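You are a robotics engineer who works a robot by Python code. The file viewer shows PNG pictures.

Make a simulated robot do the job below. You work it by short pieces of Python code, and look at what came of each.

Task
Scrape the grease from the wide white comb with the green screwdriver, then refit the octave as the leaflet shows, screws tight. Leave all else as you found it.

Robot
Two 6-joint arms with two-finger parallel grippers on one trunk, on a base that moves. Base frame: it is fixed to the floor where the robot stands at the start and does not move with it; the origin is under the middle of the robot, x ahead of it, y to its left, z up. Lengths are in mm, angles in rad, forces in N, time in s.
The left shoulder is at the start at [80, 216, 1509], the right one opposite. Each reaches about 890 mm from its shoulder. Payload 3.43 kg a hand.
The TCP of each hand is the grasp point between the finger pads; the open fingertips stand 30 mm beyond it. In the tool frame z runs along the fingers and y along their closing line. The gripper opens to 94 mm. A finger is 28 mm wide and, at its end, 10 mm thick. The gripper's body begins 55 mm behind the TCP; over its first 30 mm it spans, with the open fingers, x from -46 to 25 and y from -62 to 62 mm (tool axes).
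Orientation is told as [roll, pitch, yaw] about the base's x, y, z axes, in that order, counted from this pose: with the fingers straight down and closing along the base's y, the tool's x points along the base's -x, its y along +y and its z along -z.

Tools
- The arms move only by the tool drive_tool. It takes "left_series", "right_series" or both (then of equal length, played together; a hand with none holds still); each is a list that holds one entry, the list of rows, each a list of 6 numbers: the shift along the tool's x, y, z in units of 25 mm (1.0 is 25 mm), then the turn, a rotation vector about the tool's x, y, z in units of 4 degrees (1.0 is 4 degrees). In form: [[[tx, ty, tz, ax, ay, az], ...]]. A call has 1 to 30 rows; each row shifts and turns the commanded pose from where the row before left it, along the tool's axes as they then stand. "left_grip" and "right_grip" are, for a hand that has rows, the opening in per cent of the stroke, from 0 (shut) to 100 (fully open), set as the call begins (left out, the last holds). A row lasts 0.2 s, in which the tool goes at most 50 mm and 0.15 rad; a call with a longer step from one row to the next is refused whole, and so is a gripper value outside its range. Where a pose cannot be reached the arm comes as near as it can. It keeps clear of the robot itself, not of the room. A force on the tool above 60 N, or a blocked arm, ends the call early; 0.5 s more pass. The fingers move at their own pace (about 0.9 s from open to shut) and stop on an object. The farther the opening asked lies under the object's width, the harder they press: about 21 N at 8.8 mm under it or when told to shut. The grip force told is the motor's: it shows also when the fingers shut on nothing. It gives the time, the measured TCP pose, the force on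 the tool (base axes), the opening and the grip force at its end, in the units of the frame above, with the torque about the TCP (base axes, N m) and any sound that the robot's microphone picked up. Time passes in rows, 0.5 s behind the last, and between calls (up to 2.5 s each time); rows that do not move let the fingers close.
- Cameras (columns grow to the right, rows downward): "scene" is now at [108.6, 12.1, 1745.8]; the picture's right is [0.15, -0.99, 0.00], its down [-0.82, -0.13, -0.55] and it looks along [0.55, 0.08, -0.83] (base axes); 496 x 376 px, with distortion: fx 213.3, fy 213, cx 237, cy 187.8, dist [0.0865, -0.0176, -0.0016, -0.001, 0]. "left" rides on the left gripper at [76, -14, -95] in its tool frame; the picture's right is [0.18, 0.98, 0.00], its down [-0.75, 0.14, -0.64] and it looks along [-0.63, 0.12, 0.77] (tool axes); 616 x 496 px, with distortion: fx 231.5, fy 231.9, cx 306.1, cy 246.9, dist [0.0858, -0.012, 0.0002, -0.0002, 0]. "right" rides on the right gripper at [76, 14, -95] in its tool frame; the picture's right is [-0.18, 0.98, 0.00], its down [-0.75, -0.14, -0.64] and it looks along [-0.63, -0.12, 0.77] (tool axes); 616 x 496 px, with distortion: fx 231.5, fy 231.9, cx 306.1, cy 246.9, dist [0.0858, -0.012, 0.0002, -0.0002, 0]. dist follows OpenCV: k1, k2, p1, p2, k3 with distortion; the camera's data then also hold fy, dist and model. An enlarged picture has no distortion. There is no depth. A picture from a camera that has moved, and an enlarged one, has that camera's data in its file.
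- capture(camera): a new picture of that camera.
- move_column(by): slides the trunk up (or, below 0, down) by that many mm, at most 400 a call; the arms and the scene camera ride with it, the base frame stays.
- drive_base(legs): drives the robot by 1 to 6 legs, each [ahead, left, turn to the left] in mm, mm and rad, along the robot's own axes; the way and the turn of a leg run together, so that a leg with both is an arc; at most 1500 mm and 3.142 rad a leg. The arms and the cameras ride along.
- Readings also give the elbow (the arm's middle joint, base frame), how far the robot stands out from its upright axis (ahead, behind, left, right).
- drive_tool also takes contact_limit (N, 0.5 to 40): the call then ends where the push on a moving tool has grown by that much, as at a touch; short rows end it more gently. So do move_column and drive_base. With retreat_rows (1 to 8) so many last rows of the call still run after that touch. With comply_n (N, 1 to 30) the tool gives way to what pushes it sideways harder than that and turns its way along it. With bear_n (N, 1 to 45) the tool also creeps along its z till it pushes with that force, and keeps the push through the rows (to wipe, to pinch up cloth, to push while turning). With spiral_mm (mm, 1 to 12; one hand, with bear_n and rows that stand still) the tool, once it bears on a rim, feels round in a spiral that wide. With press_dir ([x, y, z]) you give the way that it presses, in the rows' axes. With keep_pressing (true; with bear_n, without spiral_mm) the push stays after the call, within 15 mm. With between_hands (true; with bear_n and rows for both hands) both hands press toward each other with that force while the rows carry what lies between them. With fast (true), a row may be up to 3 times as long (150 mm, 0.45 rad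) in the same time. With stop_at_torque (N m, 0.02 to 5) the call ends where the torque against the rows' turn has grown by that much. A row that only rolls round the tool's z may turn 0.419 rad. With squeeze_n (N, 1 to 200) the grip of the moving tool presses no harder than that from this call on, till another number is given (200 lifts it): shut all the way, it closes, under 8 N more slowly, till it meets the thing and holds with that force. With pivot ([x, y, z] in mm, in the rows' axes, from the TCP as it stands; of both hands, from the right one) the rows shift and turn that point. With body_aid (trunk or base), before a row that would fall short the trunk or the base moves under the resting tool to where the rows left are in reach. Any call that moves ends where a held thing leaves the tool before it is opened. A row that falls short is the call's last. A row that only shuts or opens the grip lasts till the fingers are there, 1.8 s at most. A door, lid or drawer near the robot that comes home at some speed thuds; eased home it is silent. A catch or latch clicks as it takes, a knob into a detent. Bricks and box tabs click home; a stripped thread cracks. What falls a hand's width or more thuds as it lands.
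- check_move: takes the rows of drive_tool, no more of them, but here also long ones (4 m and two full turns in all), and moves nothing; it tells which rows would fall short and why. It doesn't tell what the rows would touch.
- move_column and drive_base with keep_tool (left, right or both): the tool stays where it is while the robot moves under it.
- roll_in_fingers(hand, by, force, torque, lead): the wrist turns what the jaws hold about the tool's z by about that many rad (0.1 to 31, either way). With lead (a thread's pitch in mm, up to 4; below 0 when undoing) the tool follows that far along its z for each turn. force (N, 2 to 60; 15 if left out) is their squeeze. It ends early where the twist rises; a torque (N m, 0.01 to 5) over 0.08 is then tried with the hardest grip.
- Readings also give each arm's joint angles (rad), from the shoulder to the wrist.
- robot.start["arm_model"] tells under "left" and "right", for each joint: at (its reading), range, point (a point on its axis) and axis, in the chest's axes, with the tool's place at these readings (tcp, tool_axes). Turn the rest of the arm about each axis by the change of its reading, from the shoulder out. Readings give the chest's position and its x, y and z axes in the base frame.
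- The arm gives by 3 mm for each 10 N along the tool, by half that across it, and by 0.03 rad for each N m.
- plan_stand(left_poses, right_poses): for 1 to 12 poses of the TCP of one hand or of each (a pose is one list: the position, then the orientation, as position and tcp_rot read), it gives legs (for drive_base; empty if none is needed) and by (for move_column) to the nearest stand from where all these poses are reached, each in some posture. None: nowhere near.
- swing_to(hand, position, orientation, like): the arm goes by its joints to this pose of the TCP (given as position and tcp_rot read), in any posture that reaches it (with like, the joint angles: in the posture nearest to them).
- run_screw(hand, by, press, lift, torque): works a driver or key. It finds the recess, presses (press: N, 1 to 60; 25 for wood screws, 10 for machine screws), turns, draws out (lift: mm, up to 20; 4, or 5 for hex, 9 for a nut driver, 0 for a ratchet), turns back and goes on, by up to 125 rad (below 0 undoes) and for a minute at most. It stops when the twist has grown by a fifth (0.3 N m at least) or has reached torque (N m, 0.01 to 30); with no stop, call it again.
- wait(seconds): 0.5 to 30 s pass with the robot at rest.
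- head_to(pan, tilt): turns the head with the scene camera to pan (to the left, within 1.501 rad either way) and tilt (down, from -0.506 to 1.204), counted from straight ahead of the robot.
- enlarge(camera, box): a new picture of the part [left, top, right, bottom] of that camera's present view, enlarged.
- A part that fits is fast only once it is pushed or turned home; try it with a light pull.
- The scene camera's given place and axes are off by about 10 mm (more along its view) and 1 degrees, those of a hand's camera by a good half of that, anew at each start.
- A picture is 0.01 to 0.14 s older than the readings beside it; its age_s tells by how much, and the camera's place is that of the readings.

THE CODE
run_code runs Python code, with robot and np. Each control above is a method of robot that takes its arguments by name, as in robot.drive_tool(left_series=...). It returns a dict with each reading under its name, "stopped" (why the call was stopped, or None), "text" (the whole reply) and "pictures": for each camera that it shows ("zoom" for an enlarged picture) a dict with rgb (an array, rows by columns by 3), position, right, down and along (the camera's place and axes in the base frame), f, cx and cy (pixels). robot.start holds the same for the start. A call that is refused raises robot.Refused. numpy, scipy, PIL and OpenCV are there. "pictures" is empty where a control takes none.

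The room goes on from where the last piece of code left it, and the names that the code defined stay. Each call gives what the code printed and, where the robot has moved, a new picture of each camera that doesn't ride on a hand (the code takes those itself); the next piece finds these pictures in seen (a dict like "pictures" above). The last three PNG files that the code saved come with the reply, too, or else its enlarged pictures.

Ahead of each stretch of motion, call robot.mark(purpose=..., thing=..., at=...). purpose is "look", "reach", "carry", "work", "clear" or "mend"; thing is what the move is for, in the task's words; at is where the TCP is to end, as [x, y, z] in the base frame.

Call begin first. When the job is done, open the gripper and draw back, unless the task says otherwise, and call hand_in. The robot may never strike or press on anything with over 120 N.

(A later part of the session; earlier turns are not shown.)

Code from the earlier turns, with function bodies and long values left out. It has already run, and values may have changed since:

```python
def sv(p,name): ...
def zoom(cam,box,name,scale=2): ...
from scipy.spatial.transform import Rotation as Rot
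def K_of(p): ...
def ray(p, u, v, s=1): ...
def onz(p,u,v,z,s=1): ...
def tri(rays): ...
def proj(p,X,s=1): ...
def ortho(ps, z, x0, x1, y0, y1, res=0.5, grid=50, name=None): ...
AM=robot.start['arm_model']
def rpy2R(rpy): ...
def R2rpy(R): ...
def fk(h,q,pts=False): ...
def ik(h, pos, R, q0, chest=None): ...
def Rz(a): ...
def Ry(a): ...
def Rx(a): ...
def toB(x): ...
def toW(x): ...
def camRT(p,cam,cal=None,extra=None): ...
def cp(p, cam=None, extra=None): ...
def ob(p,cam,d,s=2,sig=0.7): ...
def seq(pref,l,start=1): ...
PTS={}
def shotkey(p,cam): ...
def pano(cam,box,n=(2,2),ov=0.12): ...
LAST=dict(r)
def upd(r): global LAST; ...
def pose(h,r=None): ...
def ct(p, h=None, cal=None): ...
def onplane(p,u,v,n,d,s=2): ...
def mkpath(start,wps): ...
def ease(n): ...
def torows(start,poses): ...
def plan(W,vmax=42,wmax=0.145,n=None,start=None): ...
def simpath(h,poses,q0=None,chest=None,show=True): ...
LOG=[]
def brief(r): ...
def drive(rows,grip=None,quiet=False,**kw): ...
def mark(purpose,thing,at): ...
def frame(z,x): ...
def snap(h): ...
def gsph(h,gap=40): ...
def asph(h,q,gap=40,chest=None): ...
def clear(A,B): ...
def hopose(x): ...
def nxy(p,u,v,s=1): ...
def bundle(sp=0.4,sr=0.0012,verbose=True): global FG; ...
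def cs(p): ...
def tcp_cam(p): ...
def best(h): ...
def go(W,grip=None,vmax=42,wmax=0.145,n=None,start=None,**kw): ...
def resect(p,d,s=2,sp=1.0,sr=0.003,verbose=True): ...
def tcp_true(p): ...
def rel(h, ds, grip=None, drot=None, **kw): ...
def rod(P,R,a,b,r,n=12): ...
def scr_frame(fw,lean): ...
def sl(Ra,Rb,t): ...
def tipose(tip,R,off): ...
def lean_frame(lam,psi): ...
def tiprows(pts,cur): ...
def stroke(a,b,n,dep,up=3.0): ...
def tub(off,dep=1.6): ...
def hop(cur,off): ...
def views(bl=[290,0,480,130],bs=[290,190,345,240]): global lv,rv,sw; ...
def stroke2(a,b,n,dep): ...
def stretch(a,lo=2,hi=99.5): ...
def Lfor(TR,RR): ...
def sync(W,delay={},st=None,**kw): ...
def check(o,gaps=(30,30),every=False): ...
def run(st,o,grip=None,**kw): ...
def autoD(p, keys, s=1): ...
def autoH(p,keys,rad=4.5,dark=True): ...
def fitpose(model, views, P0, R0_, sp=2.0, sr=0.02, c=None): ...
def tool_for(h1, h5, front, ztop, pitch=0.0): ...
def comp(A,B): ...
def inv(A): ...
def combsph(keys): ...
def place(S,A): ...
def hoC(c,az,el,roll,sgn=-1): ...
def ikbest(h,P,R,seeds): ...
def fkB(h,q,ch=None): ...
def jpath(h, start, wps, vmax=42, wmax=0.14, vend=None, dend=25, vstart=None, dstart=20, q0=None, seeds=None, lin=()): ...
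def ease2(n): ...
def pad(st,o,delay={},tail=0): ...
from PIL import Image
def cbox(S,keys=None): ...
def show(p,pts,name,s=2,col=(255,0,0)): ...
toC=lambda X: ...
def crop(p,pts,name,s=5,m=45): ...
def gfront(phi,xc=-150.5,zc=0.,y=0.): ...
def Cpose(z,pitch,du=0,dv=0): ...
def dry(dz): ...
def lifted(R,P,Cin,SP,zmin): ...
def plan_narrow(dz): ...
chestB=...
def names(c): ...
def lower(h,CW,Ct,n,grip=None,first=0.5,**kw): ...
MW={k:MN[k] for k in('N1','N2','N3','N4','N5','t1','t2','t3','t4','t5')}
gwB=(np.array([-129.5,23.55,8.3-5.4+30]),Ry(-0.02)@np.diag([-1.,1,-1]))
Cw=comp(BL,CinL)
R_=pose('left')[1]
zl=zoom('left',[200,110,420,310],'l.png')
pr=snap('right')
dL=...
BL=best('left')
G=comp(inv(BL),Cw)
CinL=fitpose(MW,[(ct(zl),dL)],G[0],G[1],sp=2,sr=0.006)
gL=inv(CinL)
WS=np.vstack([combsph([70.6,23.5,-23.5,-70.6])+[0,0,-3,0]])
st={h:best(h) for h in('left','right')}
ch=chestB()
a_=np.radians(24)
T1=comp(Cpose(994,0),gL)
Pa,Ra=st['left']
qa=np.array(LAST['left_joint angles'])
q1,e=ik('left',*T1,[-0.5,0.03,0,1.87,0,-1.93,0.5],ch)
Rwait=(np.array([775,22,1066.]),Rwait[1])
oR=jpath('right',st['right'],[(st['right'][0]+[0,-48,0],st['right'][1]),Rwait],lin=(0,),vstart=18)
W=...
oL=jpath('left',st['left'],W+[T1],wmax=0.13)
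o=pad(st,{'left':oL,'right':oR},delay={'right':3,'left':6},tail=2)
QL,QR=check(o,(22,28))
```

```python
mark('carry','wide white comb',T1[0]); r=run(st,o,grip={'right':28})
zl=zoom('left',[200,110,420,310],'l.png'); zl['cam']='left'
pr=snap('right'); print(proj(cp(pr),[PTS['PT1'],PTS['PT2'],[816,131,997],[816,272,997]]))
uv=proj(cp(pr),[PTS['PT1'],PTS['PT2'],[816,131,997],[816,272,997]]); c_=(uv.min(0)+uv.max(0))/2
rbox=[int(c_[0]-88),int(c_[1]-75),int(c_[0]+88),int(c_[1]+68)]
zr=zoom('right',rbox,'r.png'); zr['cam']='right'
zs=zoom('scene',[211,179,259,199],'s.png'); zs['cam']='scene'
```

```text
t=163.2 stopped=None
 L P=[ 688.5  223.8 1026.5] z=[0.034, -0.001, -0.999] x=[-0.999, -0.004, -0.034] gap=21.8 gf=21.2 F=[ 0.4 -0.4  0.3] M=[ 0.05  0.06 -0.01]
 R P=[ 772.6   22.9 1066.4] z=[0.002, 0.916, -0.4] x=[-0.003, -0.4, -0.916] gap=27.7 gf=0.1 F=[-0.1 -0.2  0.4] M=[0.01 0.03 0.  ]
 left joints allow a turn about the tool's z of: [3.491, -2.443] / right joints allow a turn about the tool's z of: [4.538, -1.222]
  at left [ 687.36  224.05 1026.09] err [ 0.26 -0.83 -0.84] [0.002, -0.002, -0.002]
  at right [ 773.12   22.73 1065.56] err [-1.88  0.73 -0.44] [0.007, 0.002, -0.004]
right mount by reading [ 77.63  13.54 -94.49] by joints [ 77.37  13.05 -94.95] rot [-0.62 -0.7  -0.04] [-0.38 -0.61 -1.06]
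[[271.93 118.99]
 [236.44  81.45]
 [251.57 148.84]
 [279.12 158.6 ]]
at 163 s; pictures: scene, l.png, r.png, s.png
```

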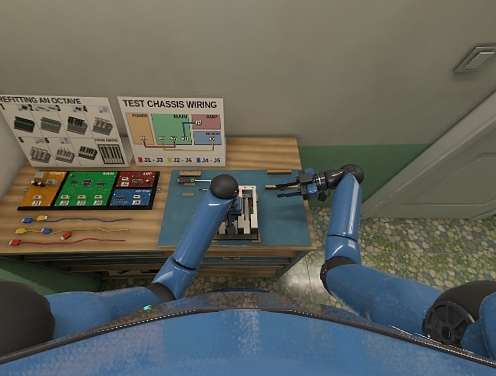

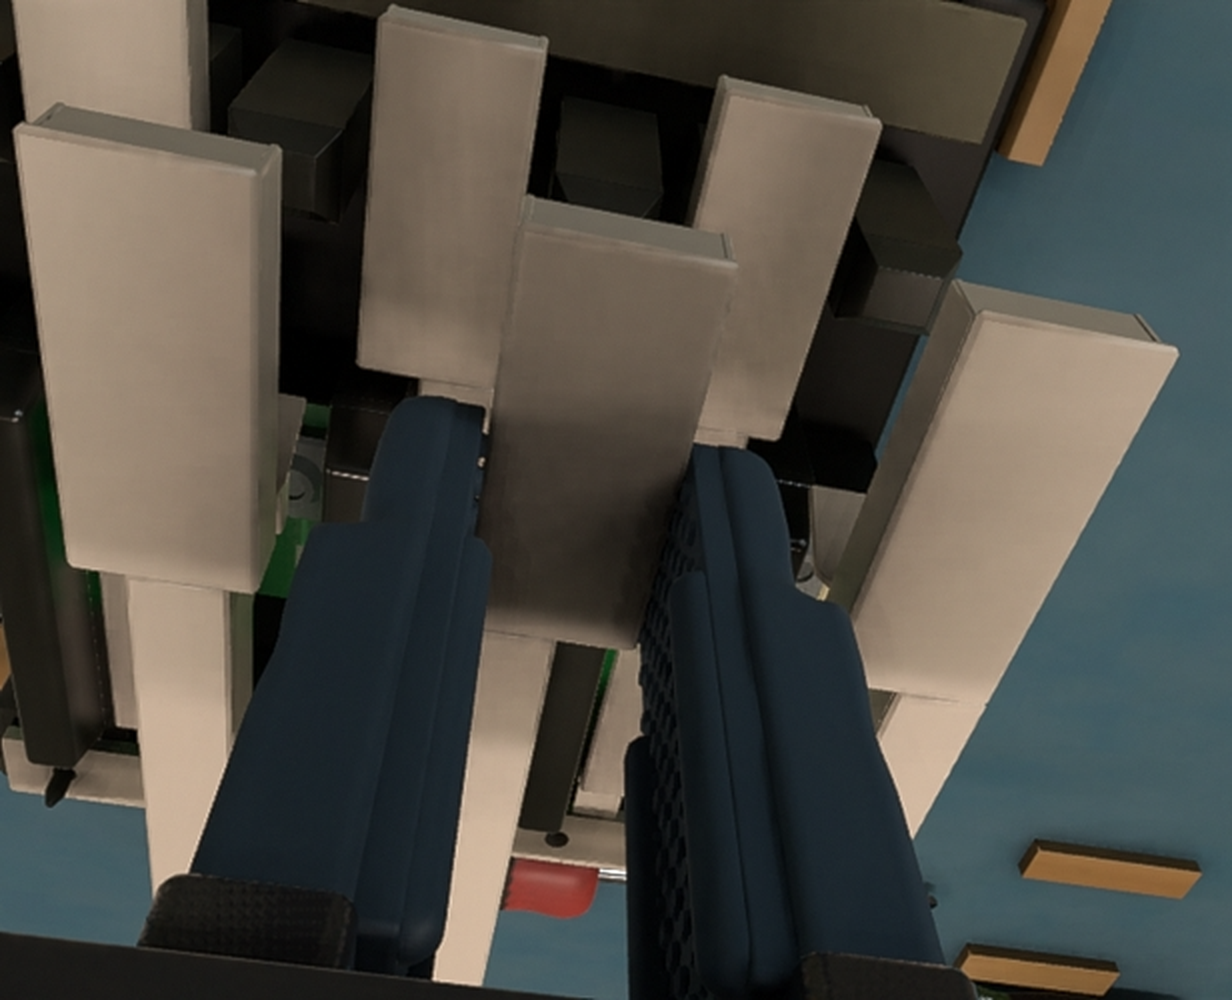

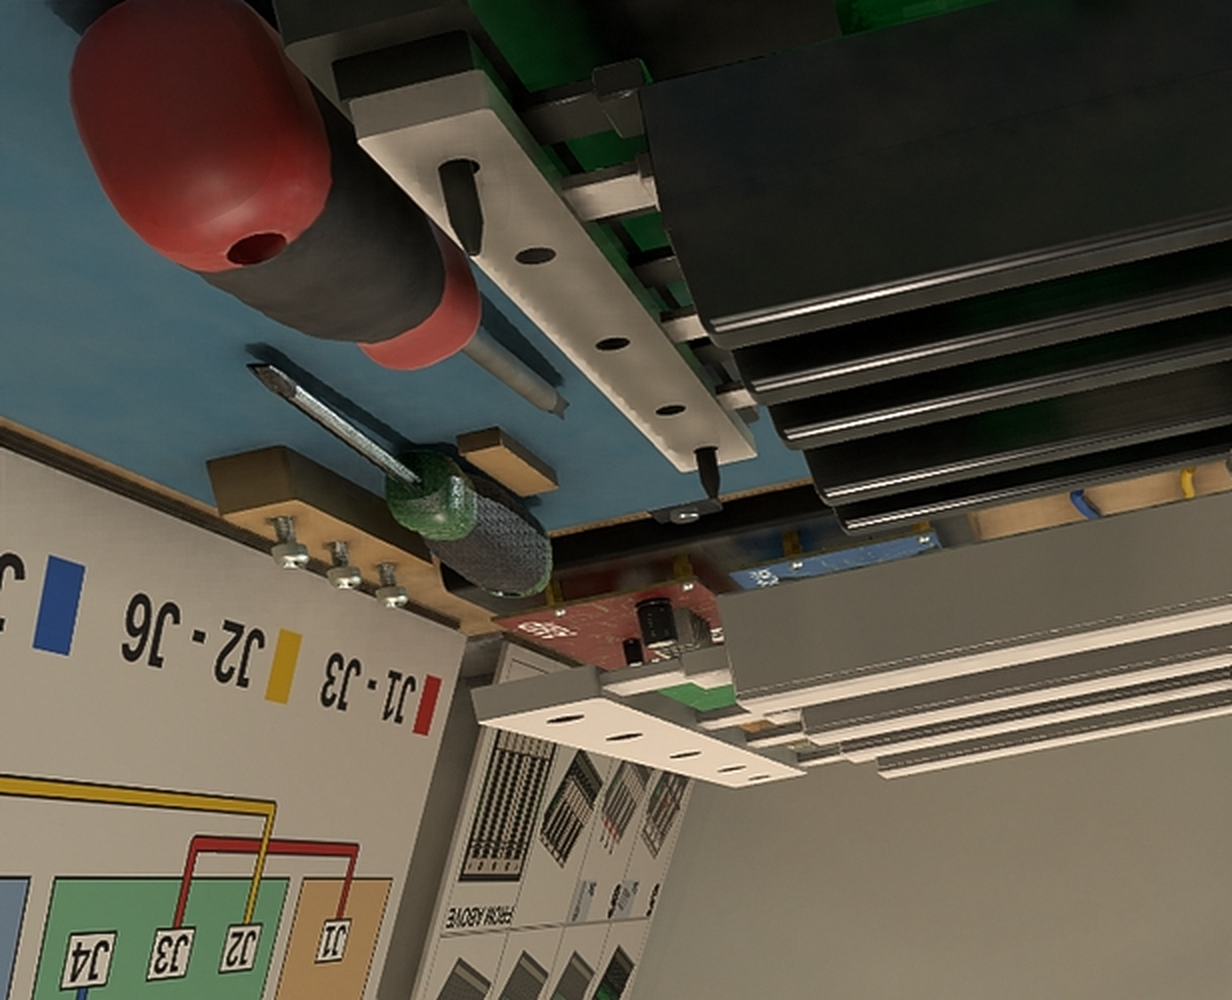

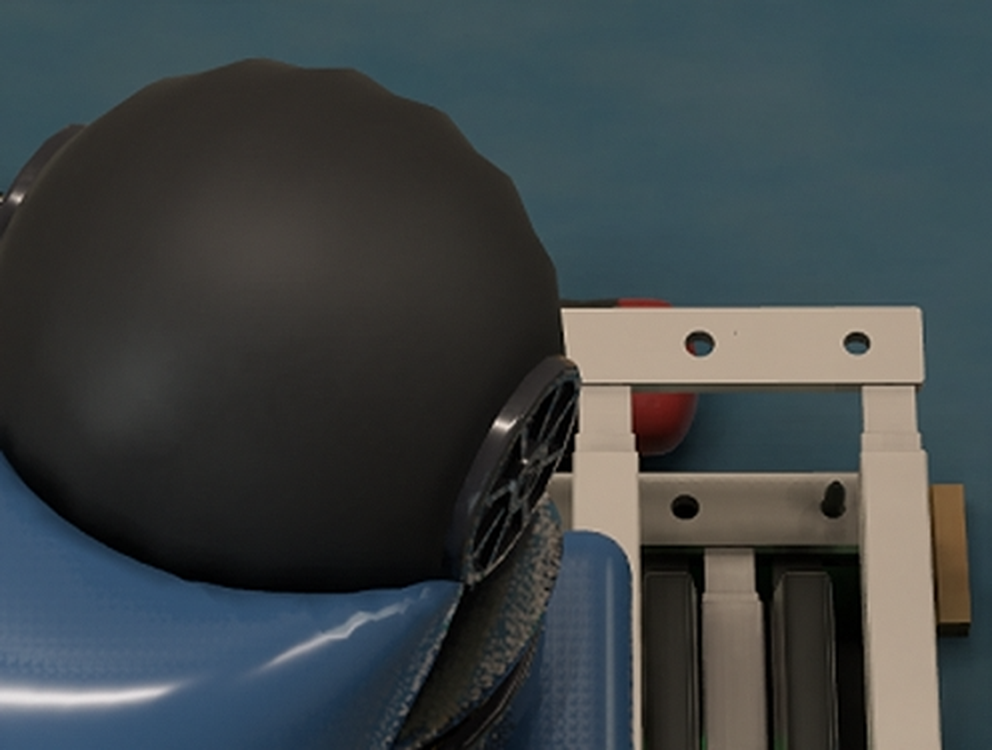

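```python
for i,y in enumerate((70,40,0,-40,-70)): PTS['n%d'%(i+1)]=np.array([815.25,201.85,935.6])+Rz(0.002)@[0,y,0]
def anchors():
    resect(zr,{'PT1':(714,499),'PT2':(476,254),'n2':(670,410),'n3':(612,344),'n4':(535,256)})
    resect(zs,{'PT2':(837,483),'n4':(685,507)},sp=1.5)
anchors()
BL=best('left'); G=comp(BL,CinL)
vw=[(cs(zr),{'t5':(565,719),'t4':(624,737),'t3':(686,755),'t2':(733,769),'t1':(759,777)}),(cs(zs),{'t4':(699,343),'t5':(857,343)})]
CW=fitpose(MW,vw,G[0],G[1],sp=3,sr=0.008); print(G[0],CW[0],Rot.from_matrix(CW[1]).as_rotvec()*1000,Rot.from_matrix(G[1]).as_rotvec()*1000)
print('head by hand',G[0]+G[1]@[-140,23.55,8.3],'by spine',CW[0]+CW[1]@[-140,23.55,8.3])
# narrow heads seen by the left camera
q=cp(zl)
for nm,uv in dict(Ff0=(377,22),Ff1=(545,52),Fr0=(358,363),Df0=(717,88),Df1=(881,122),Dr1=(779,440)).items(): print(nm,onz(q,*uv,943.3,2))
for k in('Ef0','Ef1'): print(k,tcp_true(zl)[0]+tcp_true(zl)[1]@(CinL[0]+CinL[1]@MW[k]))
```

```text
resect [-0.18  0.3   0.09] [1.17 1.62 0.54] res [-0.39 -0.37 -1.3   0.3   0.51 -0.3   0.62 -0.12  0.77  0.33]
resect [-0.01  0.12  0.  ] [-0.43 -0.05  0.02] res [-0.07  0.03  0.06  0.02]
fit [0.67 0.09 2.03] [-2.9  -0.01  2.13] res [ 0.08 -0.04  0.2  -0.11 -0.31 -0.01 -0.49 -0.01  0.45  0.2   0.05  0.15
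 -0.06  0.09]
[816.   200.59 993.42] [816.64 200.67 995.4 ] [-0.55 -2.44  2.97] [ 2.34 -2.43  0.84]
head by hand [ 675.96  224.   1001.43] by spine [ 676.55  223.81 1003.35]
Ff0 [650.47 190.58 943.3 ]
Ff1 [649.76 212.77 943.3 ]
Fr0 [699.47 190.93 943.3 ]
Df0 [649.66 236.31 943.3 ]
Df1 [649.52 259.5  943.3 ]
Dr1 [699.71 260.02 943.3 ]
Ef0 [ 651.68  212.99 1001.16]
Ef1 [ 651.65  235.19 1001.21]
at 163 s; pictures: none, as the robot has not moved
```

```python
r=lower('left',CW,(np.array([815.65,201.7,947.8]),Rz(0.002)@Ry(0.02)),7,first=0.28,thing='wide white comb',contact_limit=3)
zl=zoom('left',[200,110,420,310],'l.png'); zl['cam']='left'
zr=zoom('right',rbox,'r.png'); zr['cam']='right'
zs=zoom('scene',[211,179,259,199],'s.png'); zs['cam']='scene'
```

```text
t=165.6 stopped=None
 L P=[685.7 227.4 981.1] z=[0.009, -0.002, -1.0] x=[-1.0, -0.002, -0.009] gap=21.8 gf=20.9 F=[ 0.6  0.1 -0.3] M=[ 0.01  0.05 -0.03]
 R P=[ 772.7   22.9 1066.3] z=[0.002, 0.916, -0.4] x=[-0.003, -0.4, -0.916] gap=27.7 gf=0.1 F=[-0.3 -0.6  0.1] M=[-0.02  0.01 -0.01]
 left joints allow a turn about the tool's z of: [3.491, -2.443]
  at left [685.49 228.28 980.54] err [-1.63  3.08 -0.86] [0.001, 0.002, 0.0]
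at 166 s; pictures: scene, l.png, r.png, s.png
```

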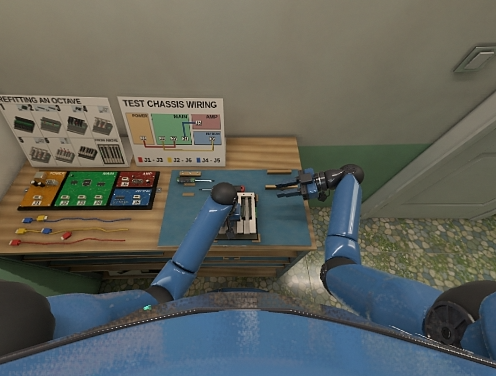

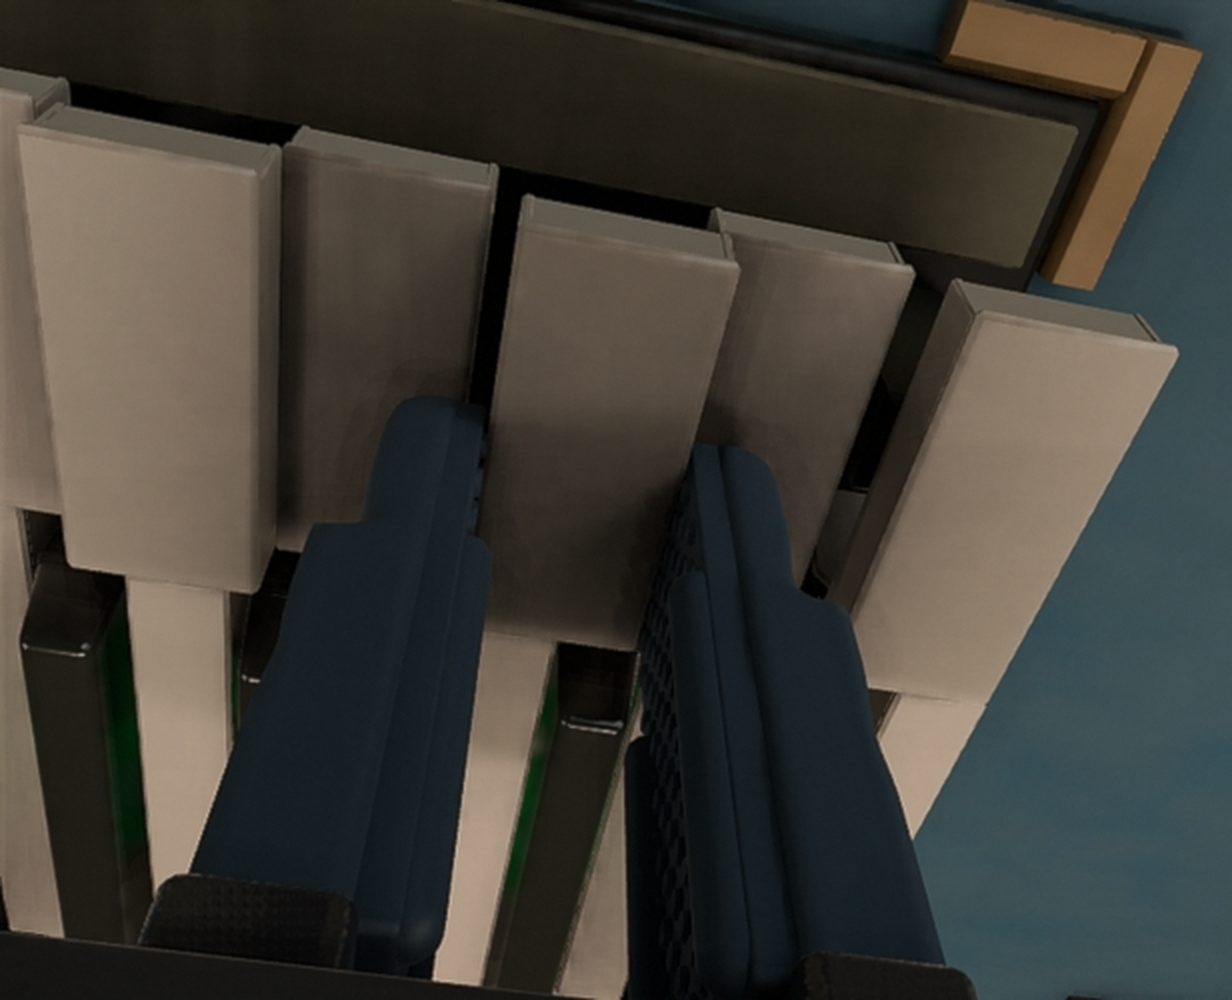

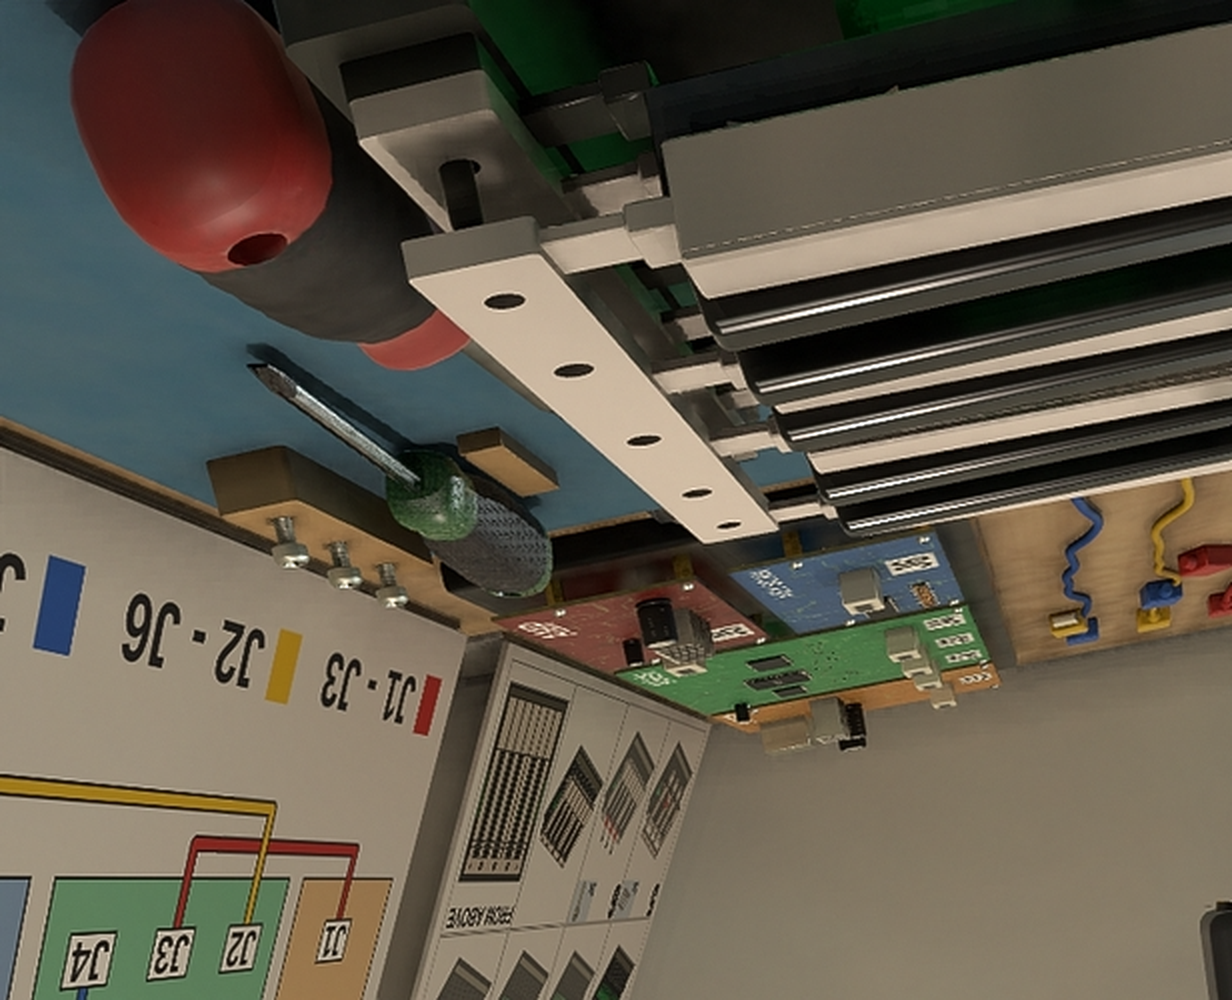

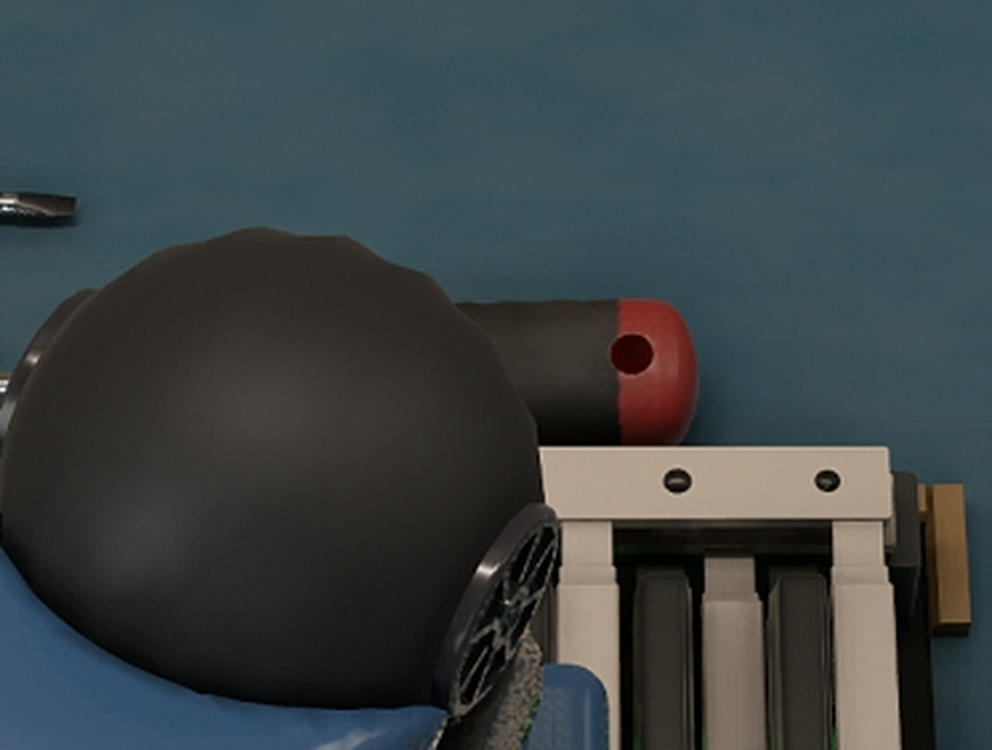

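```python
anchors()
BL=best('left'); G=comp(BL,CinL)
vw=[(cs(zr),{'t5':(504,301),'t4':(573,371),'t3':(643,441),'t2':(696,493),'t1':(729,525)}),(cs(zs),{'t4':(677,481),'t5':(827,481)})]
CW=fitpose(MW,vw,G[0],G[1],sp=3,sr=0.008); print(G[0],CW[0],Rot.from_matrix(CW[1]).as_rotvec()*1000,Rot.from_matrix(G[1]).as_rotvec()*1000)
print('head by hand',G[0]+G[1]@[-140,23.55,8.3],'by spine',CW[0]+CW[1]@[-140,23.55,8.3])
q=cp(zl)
for nm,uv in dict(Ff0=(284,146),Ff1=(492,191),Df1=(914,275)).items(): print(nm,onz(q,*uv,943.3,2))
for k in('Ef0','Ef1'): print(k,tcp_true(zl)[0]+tcp_true(zl)[1]@(CinL[0]+CinL[1]@MW[k]))
print(LOG[-1]['text'])
```

```text
resect [-0.19  0.35  0.13] [1.09 1.63 0.5 ] res [-0.39 -0.39 -1.3   0.33  0.51 -0.31  0.61 -0.12  0.76  0.33]
resect [-0.03  0.11  0.  ] [-0.41 -0.1   0.02] res [-0.07  0.03  0.06  0.02]
fit [ 0.53 -0.82  1.29] [-2.47 -0.01  1.5 ] res [-0.03  0.1   0.07 -0.24  0.09 -0.24  0.13  0.17 -0.24  0.19 -0.07 -0.09
 -0.09 -0.1 ]
[813.3  204.79 944.75] [813.8  203.96 945.99] [ 1.33 21.6   1.74] [ 3.82 21.6   0.26]
head by hand [673.5  228.27 956.16] by spine [673.97 227.26 957.35]
Ff0 [650.49 192.43 943.3 ]
Ff1 [650.86 214.2  943.3 ]
Df1 [650.89 261.31 943.3 ]
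Ef0 [649.66 217.53 956.35]
Ef1 [649.64 239.73 956.45]
clock: 165.6
left_position: [618.4, 373.4, 981.1]
left_tcp_rot: [-0.002, -0.009, 0.225]
left_wrist_force: [0.6, 0.2, -0.3]
left_mean force: [0.35, -0.8, 0.1]
left_moment: [0.0, 0.05, -0.03]
left_finger_gap: 21.8
left_grasp_force: 20.9
left_joint angles: [-0.504, 0.014, 0.0, 1.794, -0.005, -1.799, 0.508]
left_elbow: [311.0, 459.7, 1148.7]
right_position: [748.5, 193.2, 1066.3]
right_tcp_rot: [0.004, -1.159, 1.787]
right_wrist_force: [-0.2, -0.7, 0.1]
right_mean force: [0.36, 0.31, 0.36]
right_moment: [-0.02, 0.01, -0.01]
right_finger_gap: 27.7
right_grasp_force: 0.1
right_joint angles: [0.321, 0.195, 0.0, 1.452, 1.162, -1.895, -1.627]
right_elbow: [470.6, 43.1, 1159.4]
left joints allow a turn about the tool's z of: [3.491, -2.443]
trunk travel left (down, up): [-840.0, 0.0]
robot x, y, heading: [241.3, 248.1, 0.225]
stands out: [533.0, 396.0, 311.0, 406.0]
chest position: [240.2, 245.3, 1508.8]
chest axes: [[0.9756, 0.2196, -0.0002], [-0.2196, 0.9756, 0.0], [0.0002, 0.0, 1.0]]
head pan, tilt: [0.0, 1.051]
at 166 s; pictures: none, as the robot has not moved
```

```python
r=lower('left',CW,(np.array([815.65,201.7,946.3]),Rz(0.002)@Ry(0.035)),1,first=1,thing='wide white comb',contact_limit=3)
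zl=zoom('left',[200,110,420,310],'l.png'); zl['cam']='left'
zr=zoom('right',rbox,'r.png'); zr['cam']='right'
zs=zoom('scene',[211,179,259,199],'s.png'); zs['cam']='scene'
```

```text
t=166.4 stopped=None
 L P=[687.7 224.4 982.2] z=[0.0, -0.009, -1.0] x=[-1.0, -0.003, 0.0] gap=21.8 gf=21.0 F=[ 0.  -0.4 -0.9] M=[0.05 0.02 0.02]
 R P=[ 772.8   22.8 1066.3] z=[0.002, 0.916, -0.4] x=[-0.003, -0.4, -0.916] gap=27.7 gf=0.0 F=[-1.3  0.5 -0.2] M=[-0.   -0.01  0.05]
 left joints allow a turn about the tool's z of: [3.491, -2.443]
  at left [688.66 224.22 982.24] err [ 0.85 -1.81 -0.28] [-0.007, -0.003, -0.0]
at 166 s; pictures: scene, l.png, r.png, s.png
```

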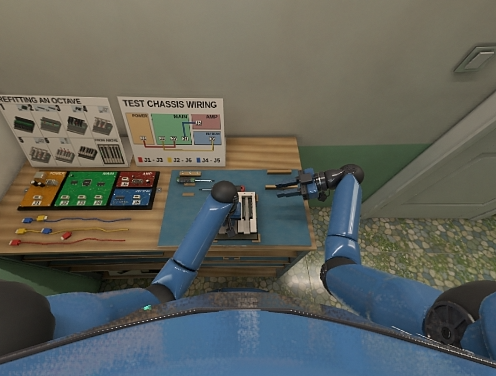

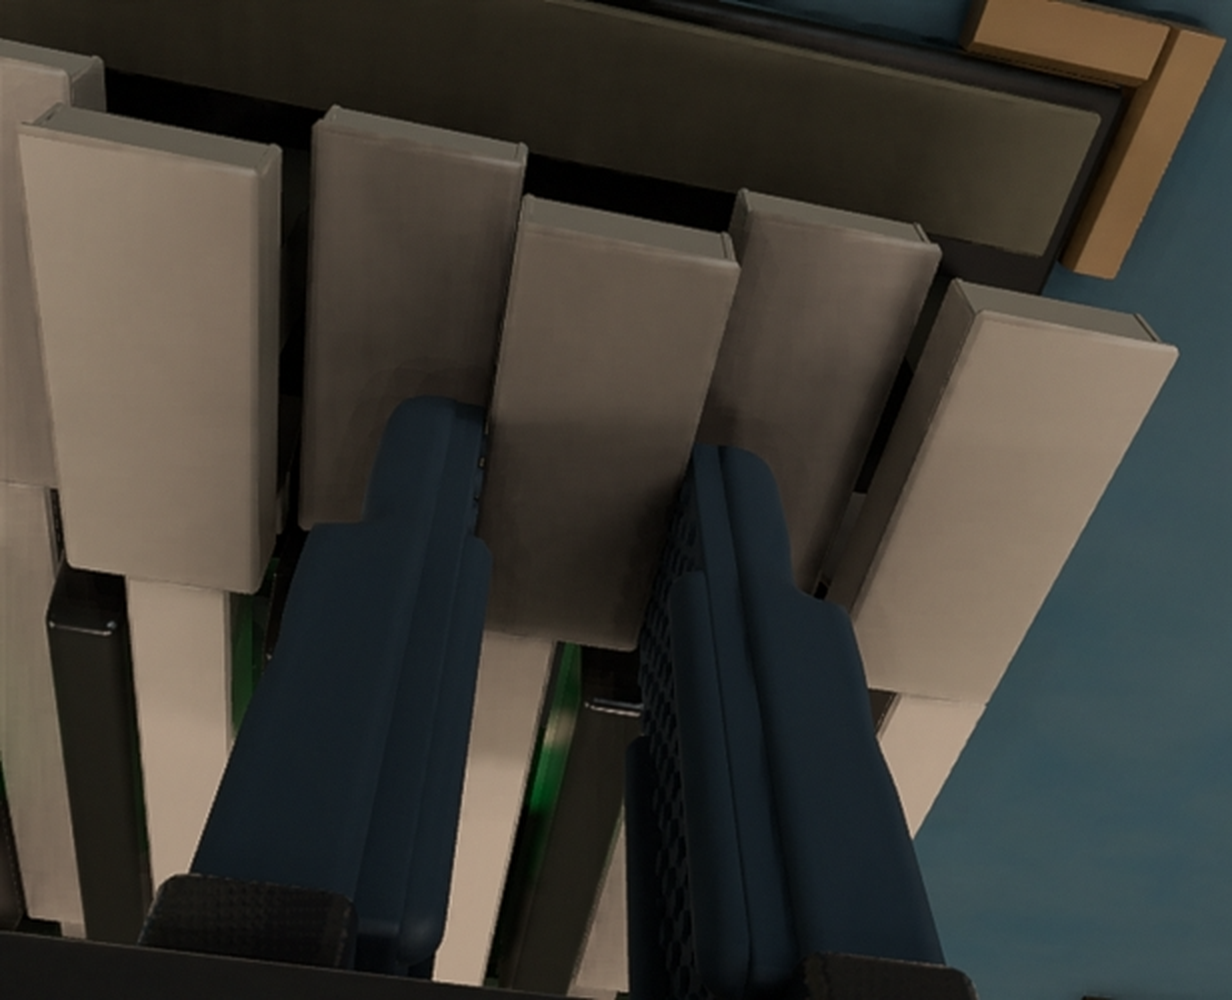

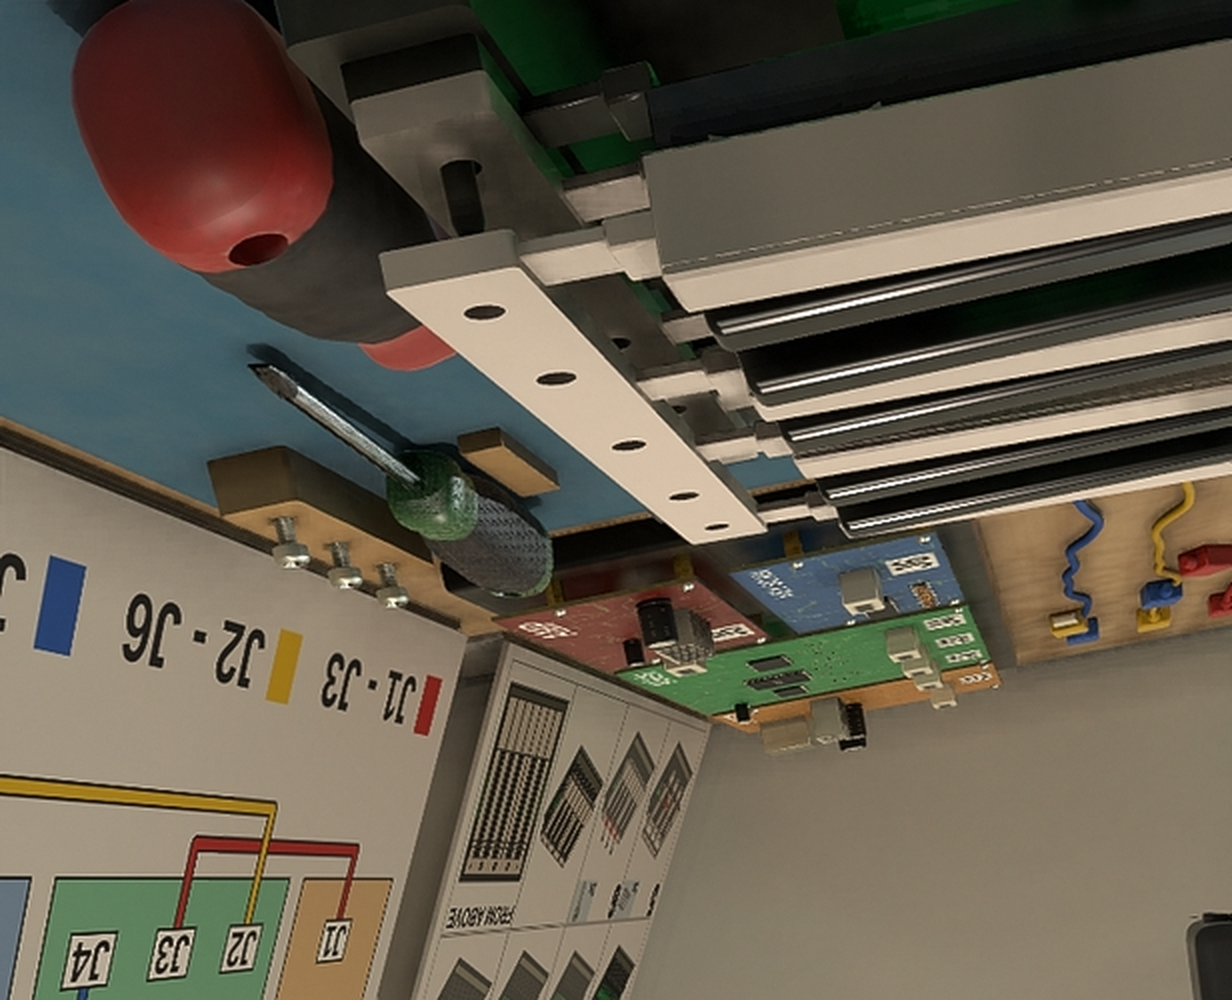

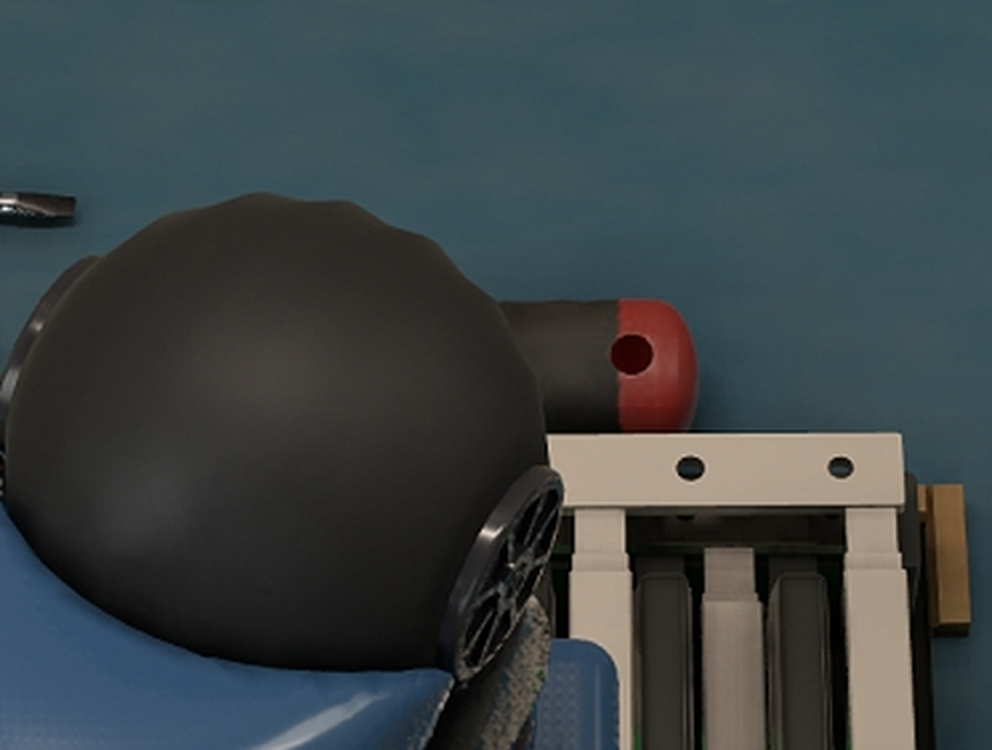

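```python
resect(zr,{'PT1':(714.5,499),'PT2':(477,254),'n2':(670.5,410),'n3':(613,344),'n4':(536,256)}); resect(zs,{'PT2':(837,483),'n4':(685,507)},sp=1.5)
BL=best('left'); G=comp(BL,CinL)
vw=[(cs(zr),{'t5':(484,312),'t4':(556,378),'t3':(629,445),'t2':(683,496),'t1':(717,526)}),(cs(zs),{'t4':(690,467),'t5':(840,467)})]
CW=fitpose(MW,vw,G[0],G[1],sp=3,sr=0.008); print(G[0],CW[0],Rot.from_matrix(CW[1]).as_rotvec()*1000,Rot.from_matrix(G[1]).as_rotvec()*1000)
q=cp(zl)
for nm,uv in dict(Ff0=(314,126),Ff1=(521,171),Df1=(941,255)).items(): print(nm,onz(q,*uv,943.3,2))
for k in('Ef0','Ef1'): print(k,tcp_true(zl)[0]+tcp_true(zl)[1]@(CinL[0]+CinL[1]@MW[k]))
```

```text
resect [-0.23  0.35  0.12] [1.15 1.63 0.45] res [-0.34 -0.39 -1.26  0.33  0.58 -0.32  0.5  -0.12  0.73  0.34]
resect [-0.03  0.13  0.  ] [-0.47 -0.09  0.02] res [-0.07  0.04  0.06  0.02]
fit [-0.16  0.79  1.57] [-2.67  0.01  1.81] res [ 0.06 -0.12 -0.01  0.02 -0.18  0.03  0.19 -0.08 -0.15  0.17  0.01  0.13
  0.    0.02]
[816.11 200.44 945.39] [815.92 201.22 946.91] [-7.51 31.57  2.11] [-4.82 31.57  0.34]
Ff0 [651.97 190.08 943.3 ]
Ff1 [652.25 212.03 943.3 ]
Df1 [652.08 259.26 943.3 ]
Ef0 [653.05 212.81 958.8 ]
Ef1 [653.03 235.01 958.69]
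at 166 s; pictures: none, as the robot has not moved
```

```python
r=lower('left',CW,(np.array([815.7,201.55,935.8]),Rz(0.002)@Ry(0.044)@Rx(-0.002)),5,first=0.6,thing='wide white comb',contact_limit=3,tail=1)
zl=zoom('left',[200,110,420,310],'l.png'); zl['cam']='left'
zr=zoom('right',rbox,'r.png'); zr['cam']='right'
zs=zoom('scene',[211,179,259,199],'s.png'); zs['cam']='scene'
```

```text
t=168.2 stopped=stopped in row 6 (left hand): the force on the tool changed by as much as was asked; the commanded pose now lies on the row's line, as far along as the tool got
 L P=[689.1 223.9 974.6] z=[-0.019, 0.001, -1.0] x=[-1.0, -0.007, 0.019] gap=21.9 gf=21.5 F=[-0.1  0.9  1.1] M=[-0.    0.07 -0.01]
 R P=[ 772.6   22.9 1066.4] z=[0.002, 0.916, -0.4] x=[-0.003, -0.4, -0.916] gap=27.7 gf=0.1 F=[-0.1  0.3  0. ] M=[0.01 0.01 0.04]
 left joints allow a turn about the tool's z of: [3.491, -2.443] / stopped in row 6 (left hand): the force on the tool changed by as much as was asked; the commanded pose now lies on the row's line, as far along as the tool got
  at left [689.46 224.28 974.97] err [ 0.57 -0.09  2.13] [0.006, 0.004, 0.003]
at 168 s; pictures: scene, l.png, r.png, s.png
```

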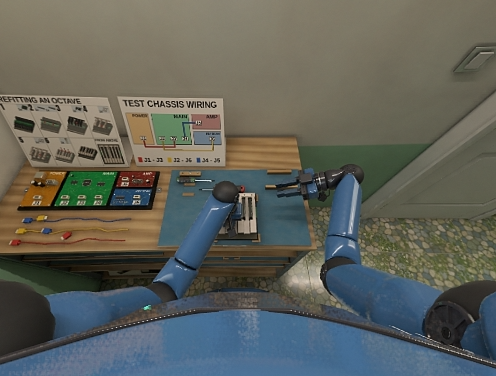

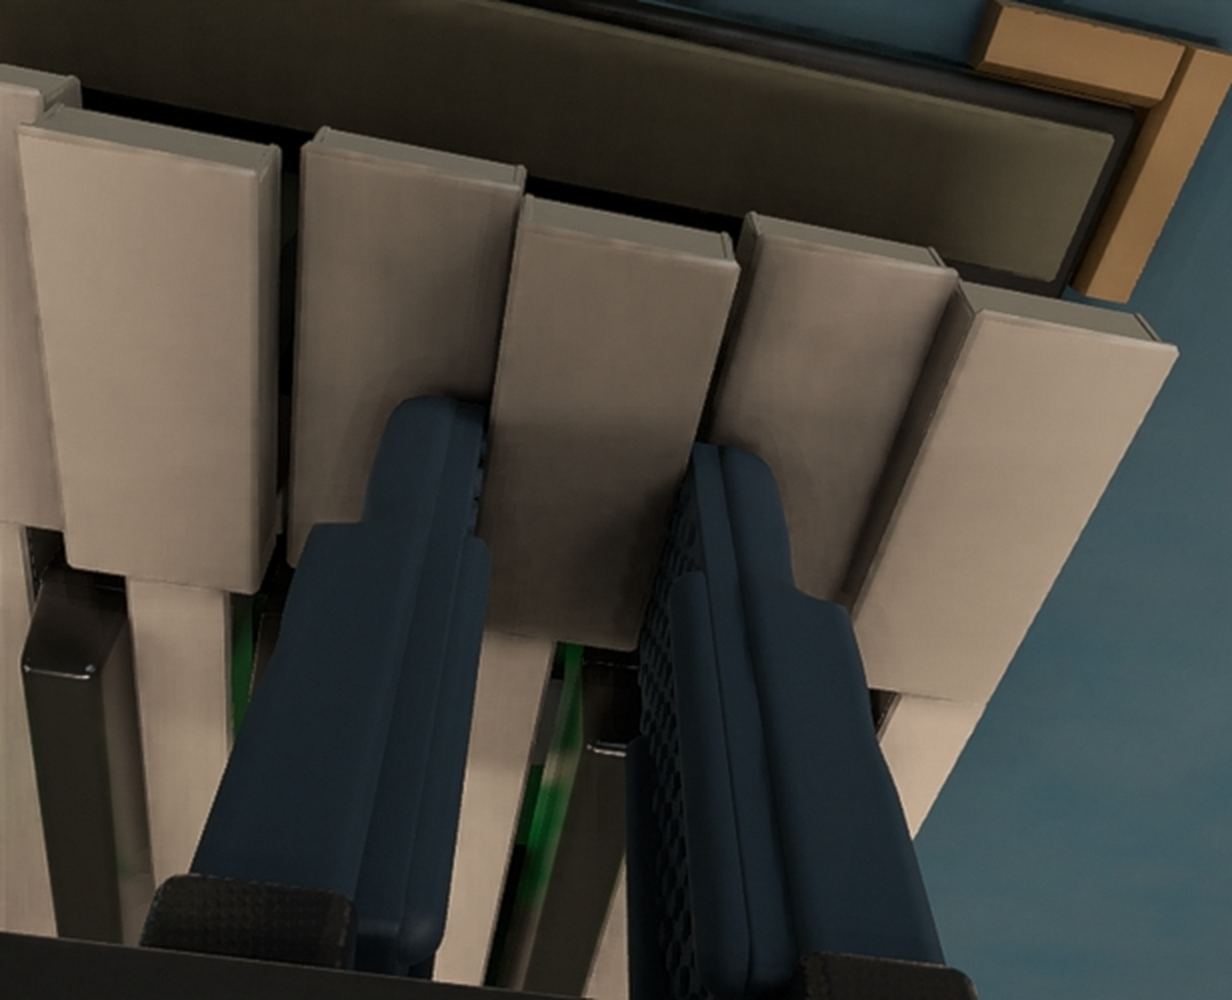

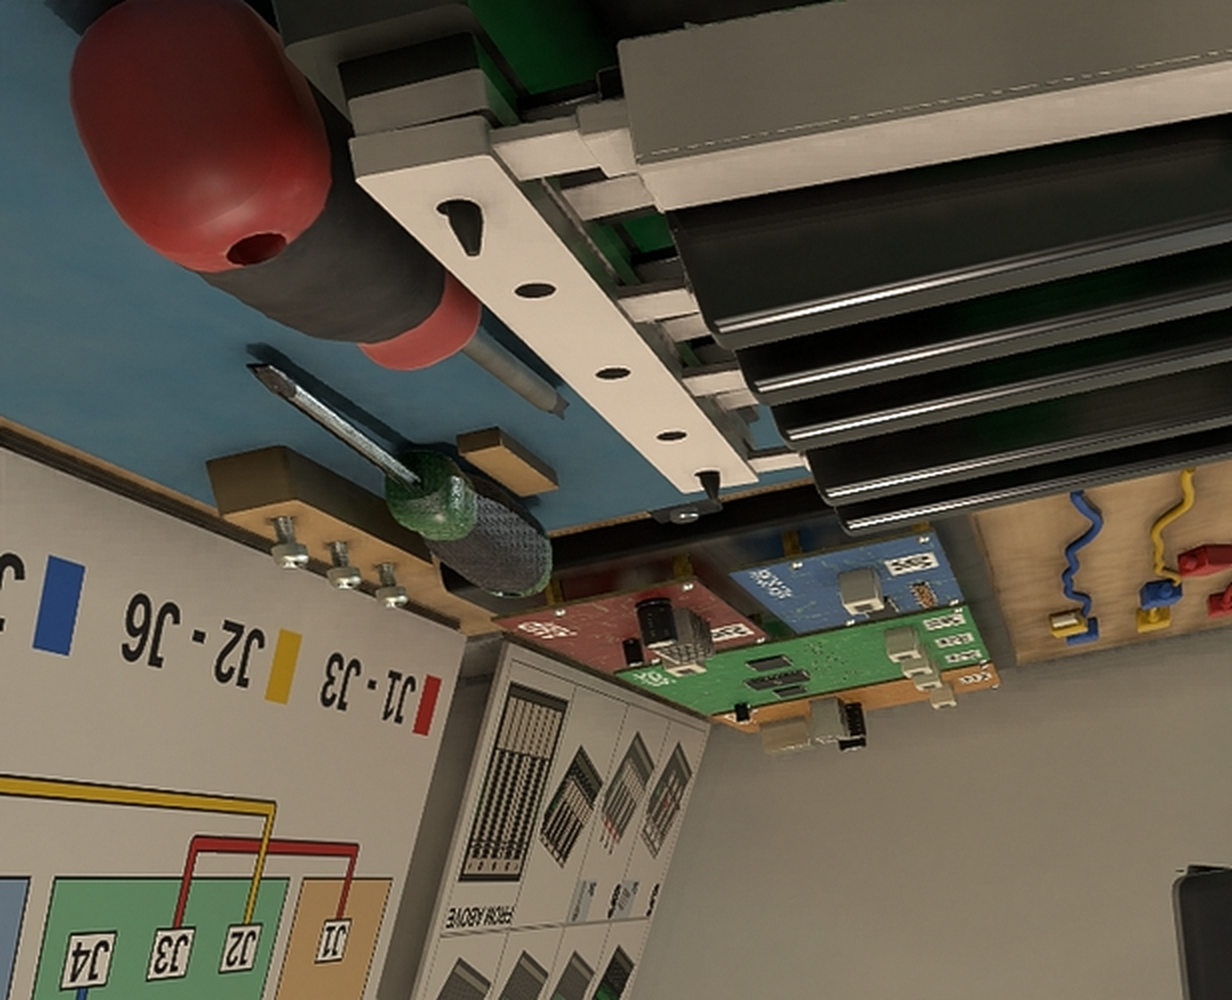

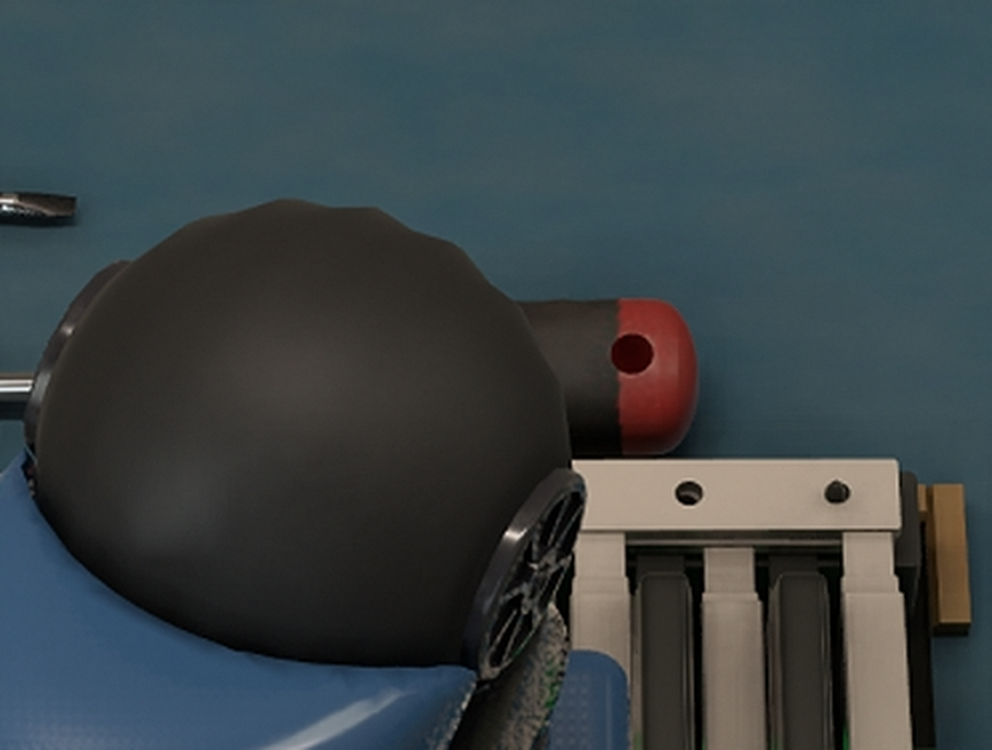

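```python
ch=chestB(); Rv=np.diag([-1.,1,-1])
print('black key rear top',onz(cs(zs),800,573,957,2))
for dz in(0,-30,-60):
    c2=(ch[0]+[0,0,dz],ch[1]); s='dz %d'%dz
    for k in('S1','S2','S3'):
        qq,e=ik('left',PTS[k]+[2,0,24],Rv,[0.1,0.5,0,0.8,0,-1.3,-0.1],c2); s+=' | %s e%.0f q2 %.2f q4 %.2f'%(k,e,qq[1],qq[3])
    qq,e=ik('left',[816,162,1000],Rv,[-0.5,0.3,0,1.4,0,-1.7,0.5],c2); s+=' | H3 e%.0f q6 %.2f'%(e,qq[5])
    for z in(1100,1120,1140):
        qq,e=ik('left',[816,242,z],Rv,[-0.5,0.3,0,1.4,0,-1.9,0.5],c2); s+=' | z%d e%.0f q6 %.2f'%(z,e,qq[5])
    print(s)
print(np.array(AM['left']['range']))
zq=zoom('right',[196,113,240,143],'a.png'); zq['cam']='right'
zt=zoom('scene',[174,166,206,182],'b.png'); zt['cam']='scene'
```

```text
black key rear top [789.3  140.21 957.  ]
dz 0 | S1 e3 q2 0.91 q4 0.22 | S2 e2 q2 0.91 q4 0.22 | S3 e2 q2 0.91 q4 0.22 | H3 e0 q6 -1.71 | z1100 e10 q6 -2.01 | z1120 e21 q6 -2.01 | z1140 e33 q6 -2.01
dz -30 | S1 e0 q2 0.77 q4 0.59 | S2 e0 q2 0.76 q4 0.61 | S3 e0 q2 0.77 q4 0.60 | H3 e0 q6 -1.80 | z1100 e27 q6 -2.01 | z1120 e38 q6 -2.01 | z1140 e49 q6 -2.01
dz -60 | S1 e0 q2 0.73 q4 0.78 | S2 e0 q2 0.72 q4 0.79 | S3 e0 q2 0.73 q4 0.78 | H3 e0 q6 -1.89 | z1100 e44 q6 -2.01 | z1120 e54 q6 -2.01 | z1140 e65 q6 -2.01
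[[-1.87  1.87]
 [-1.15  2.16]
 [ 0.    0.  ]
 [ 0.03  2.57]
 [-2.86  2.86]
 [-2.01  2.01]
 [-3.    3.  ]]
at 168 s; pictures: a.png, b.png
```

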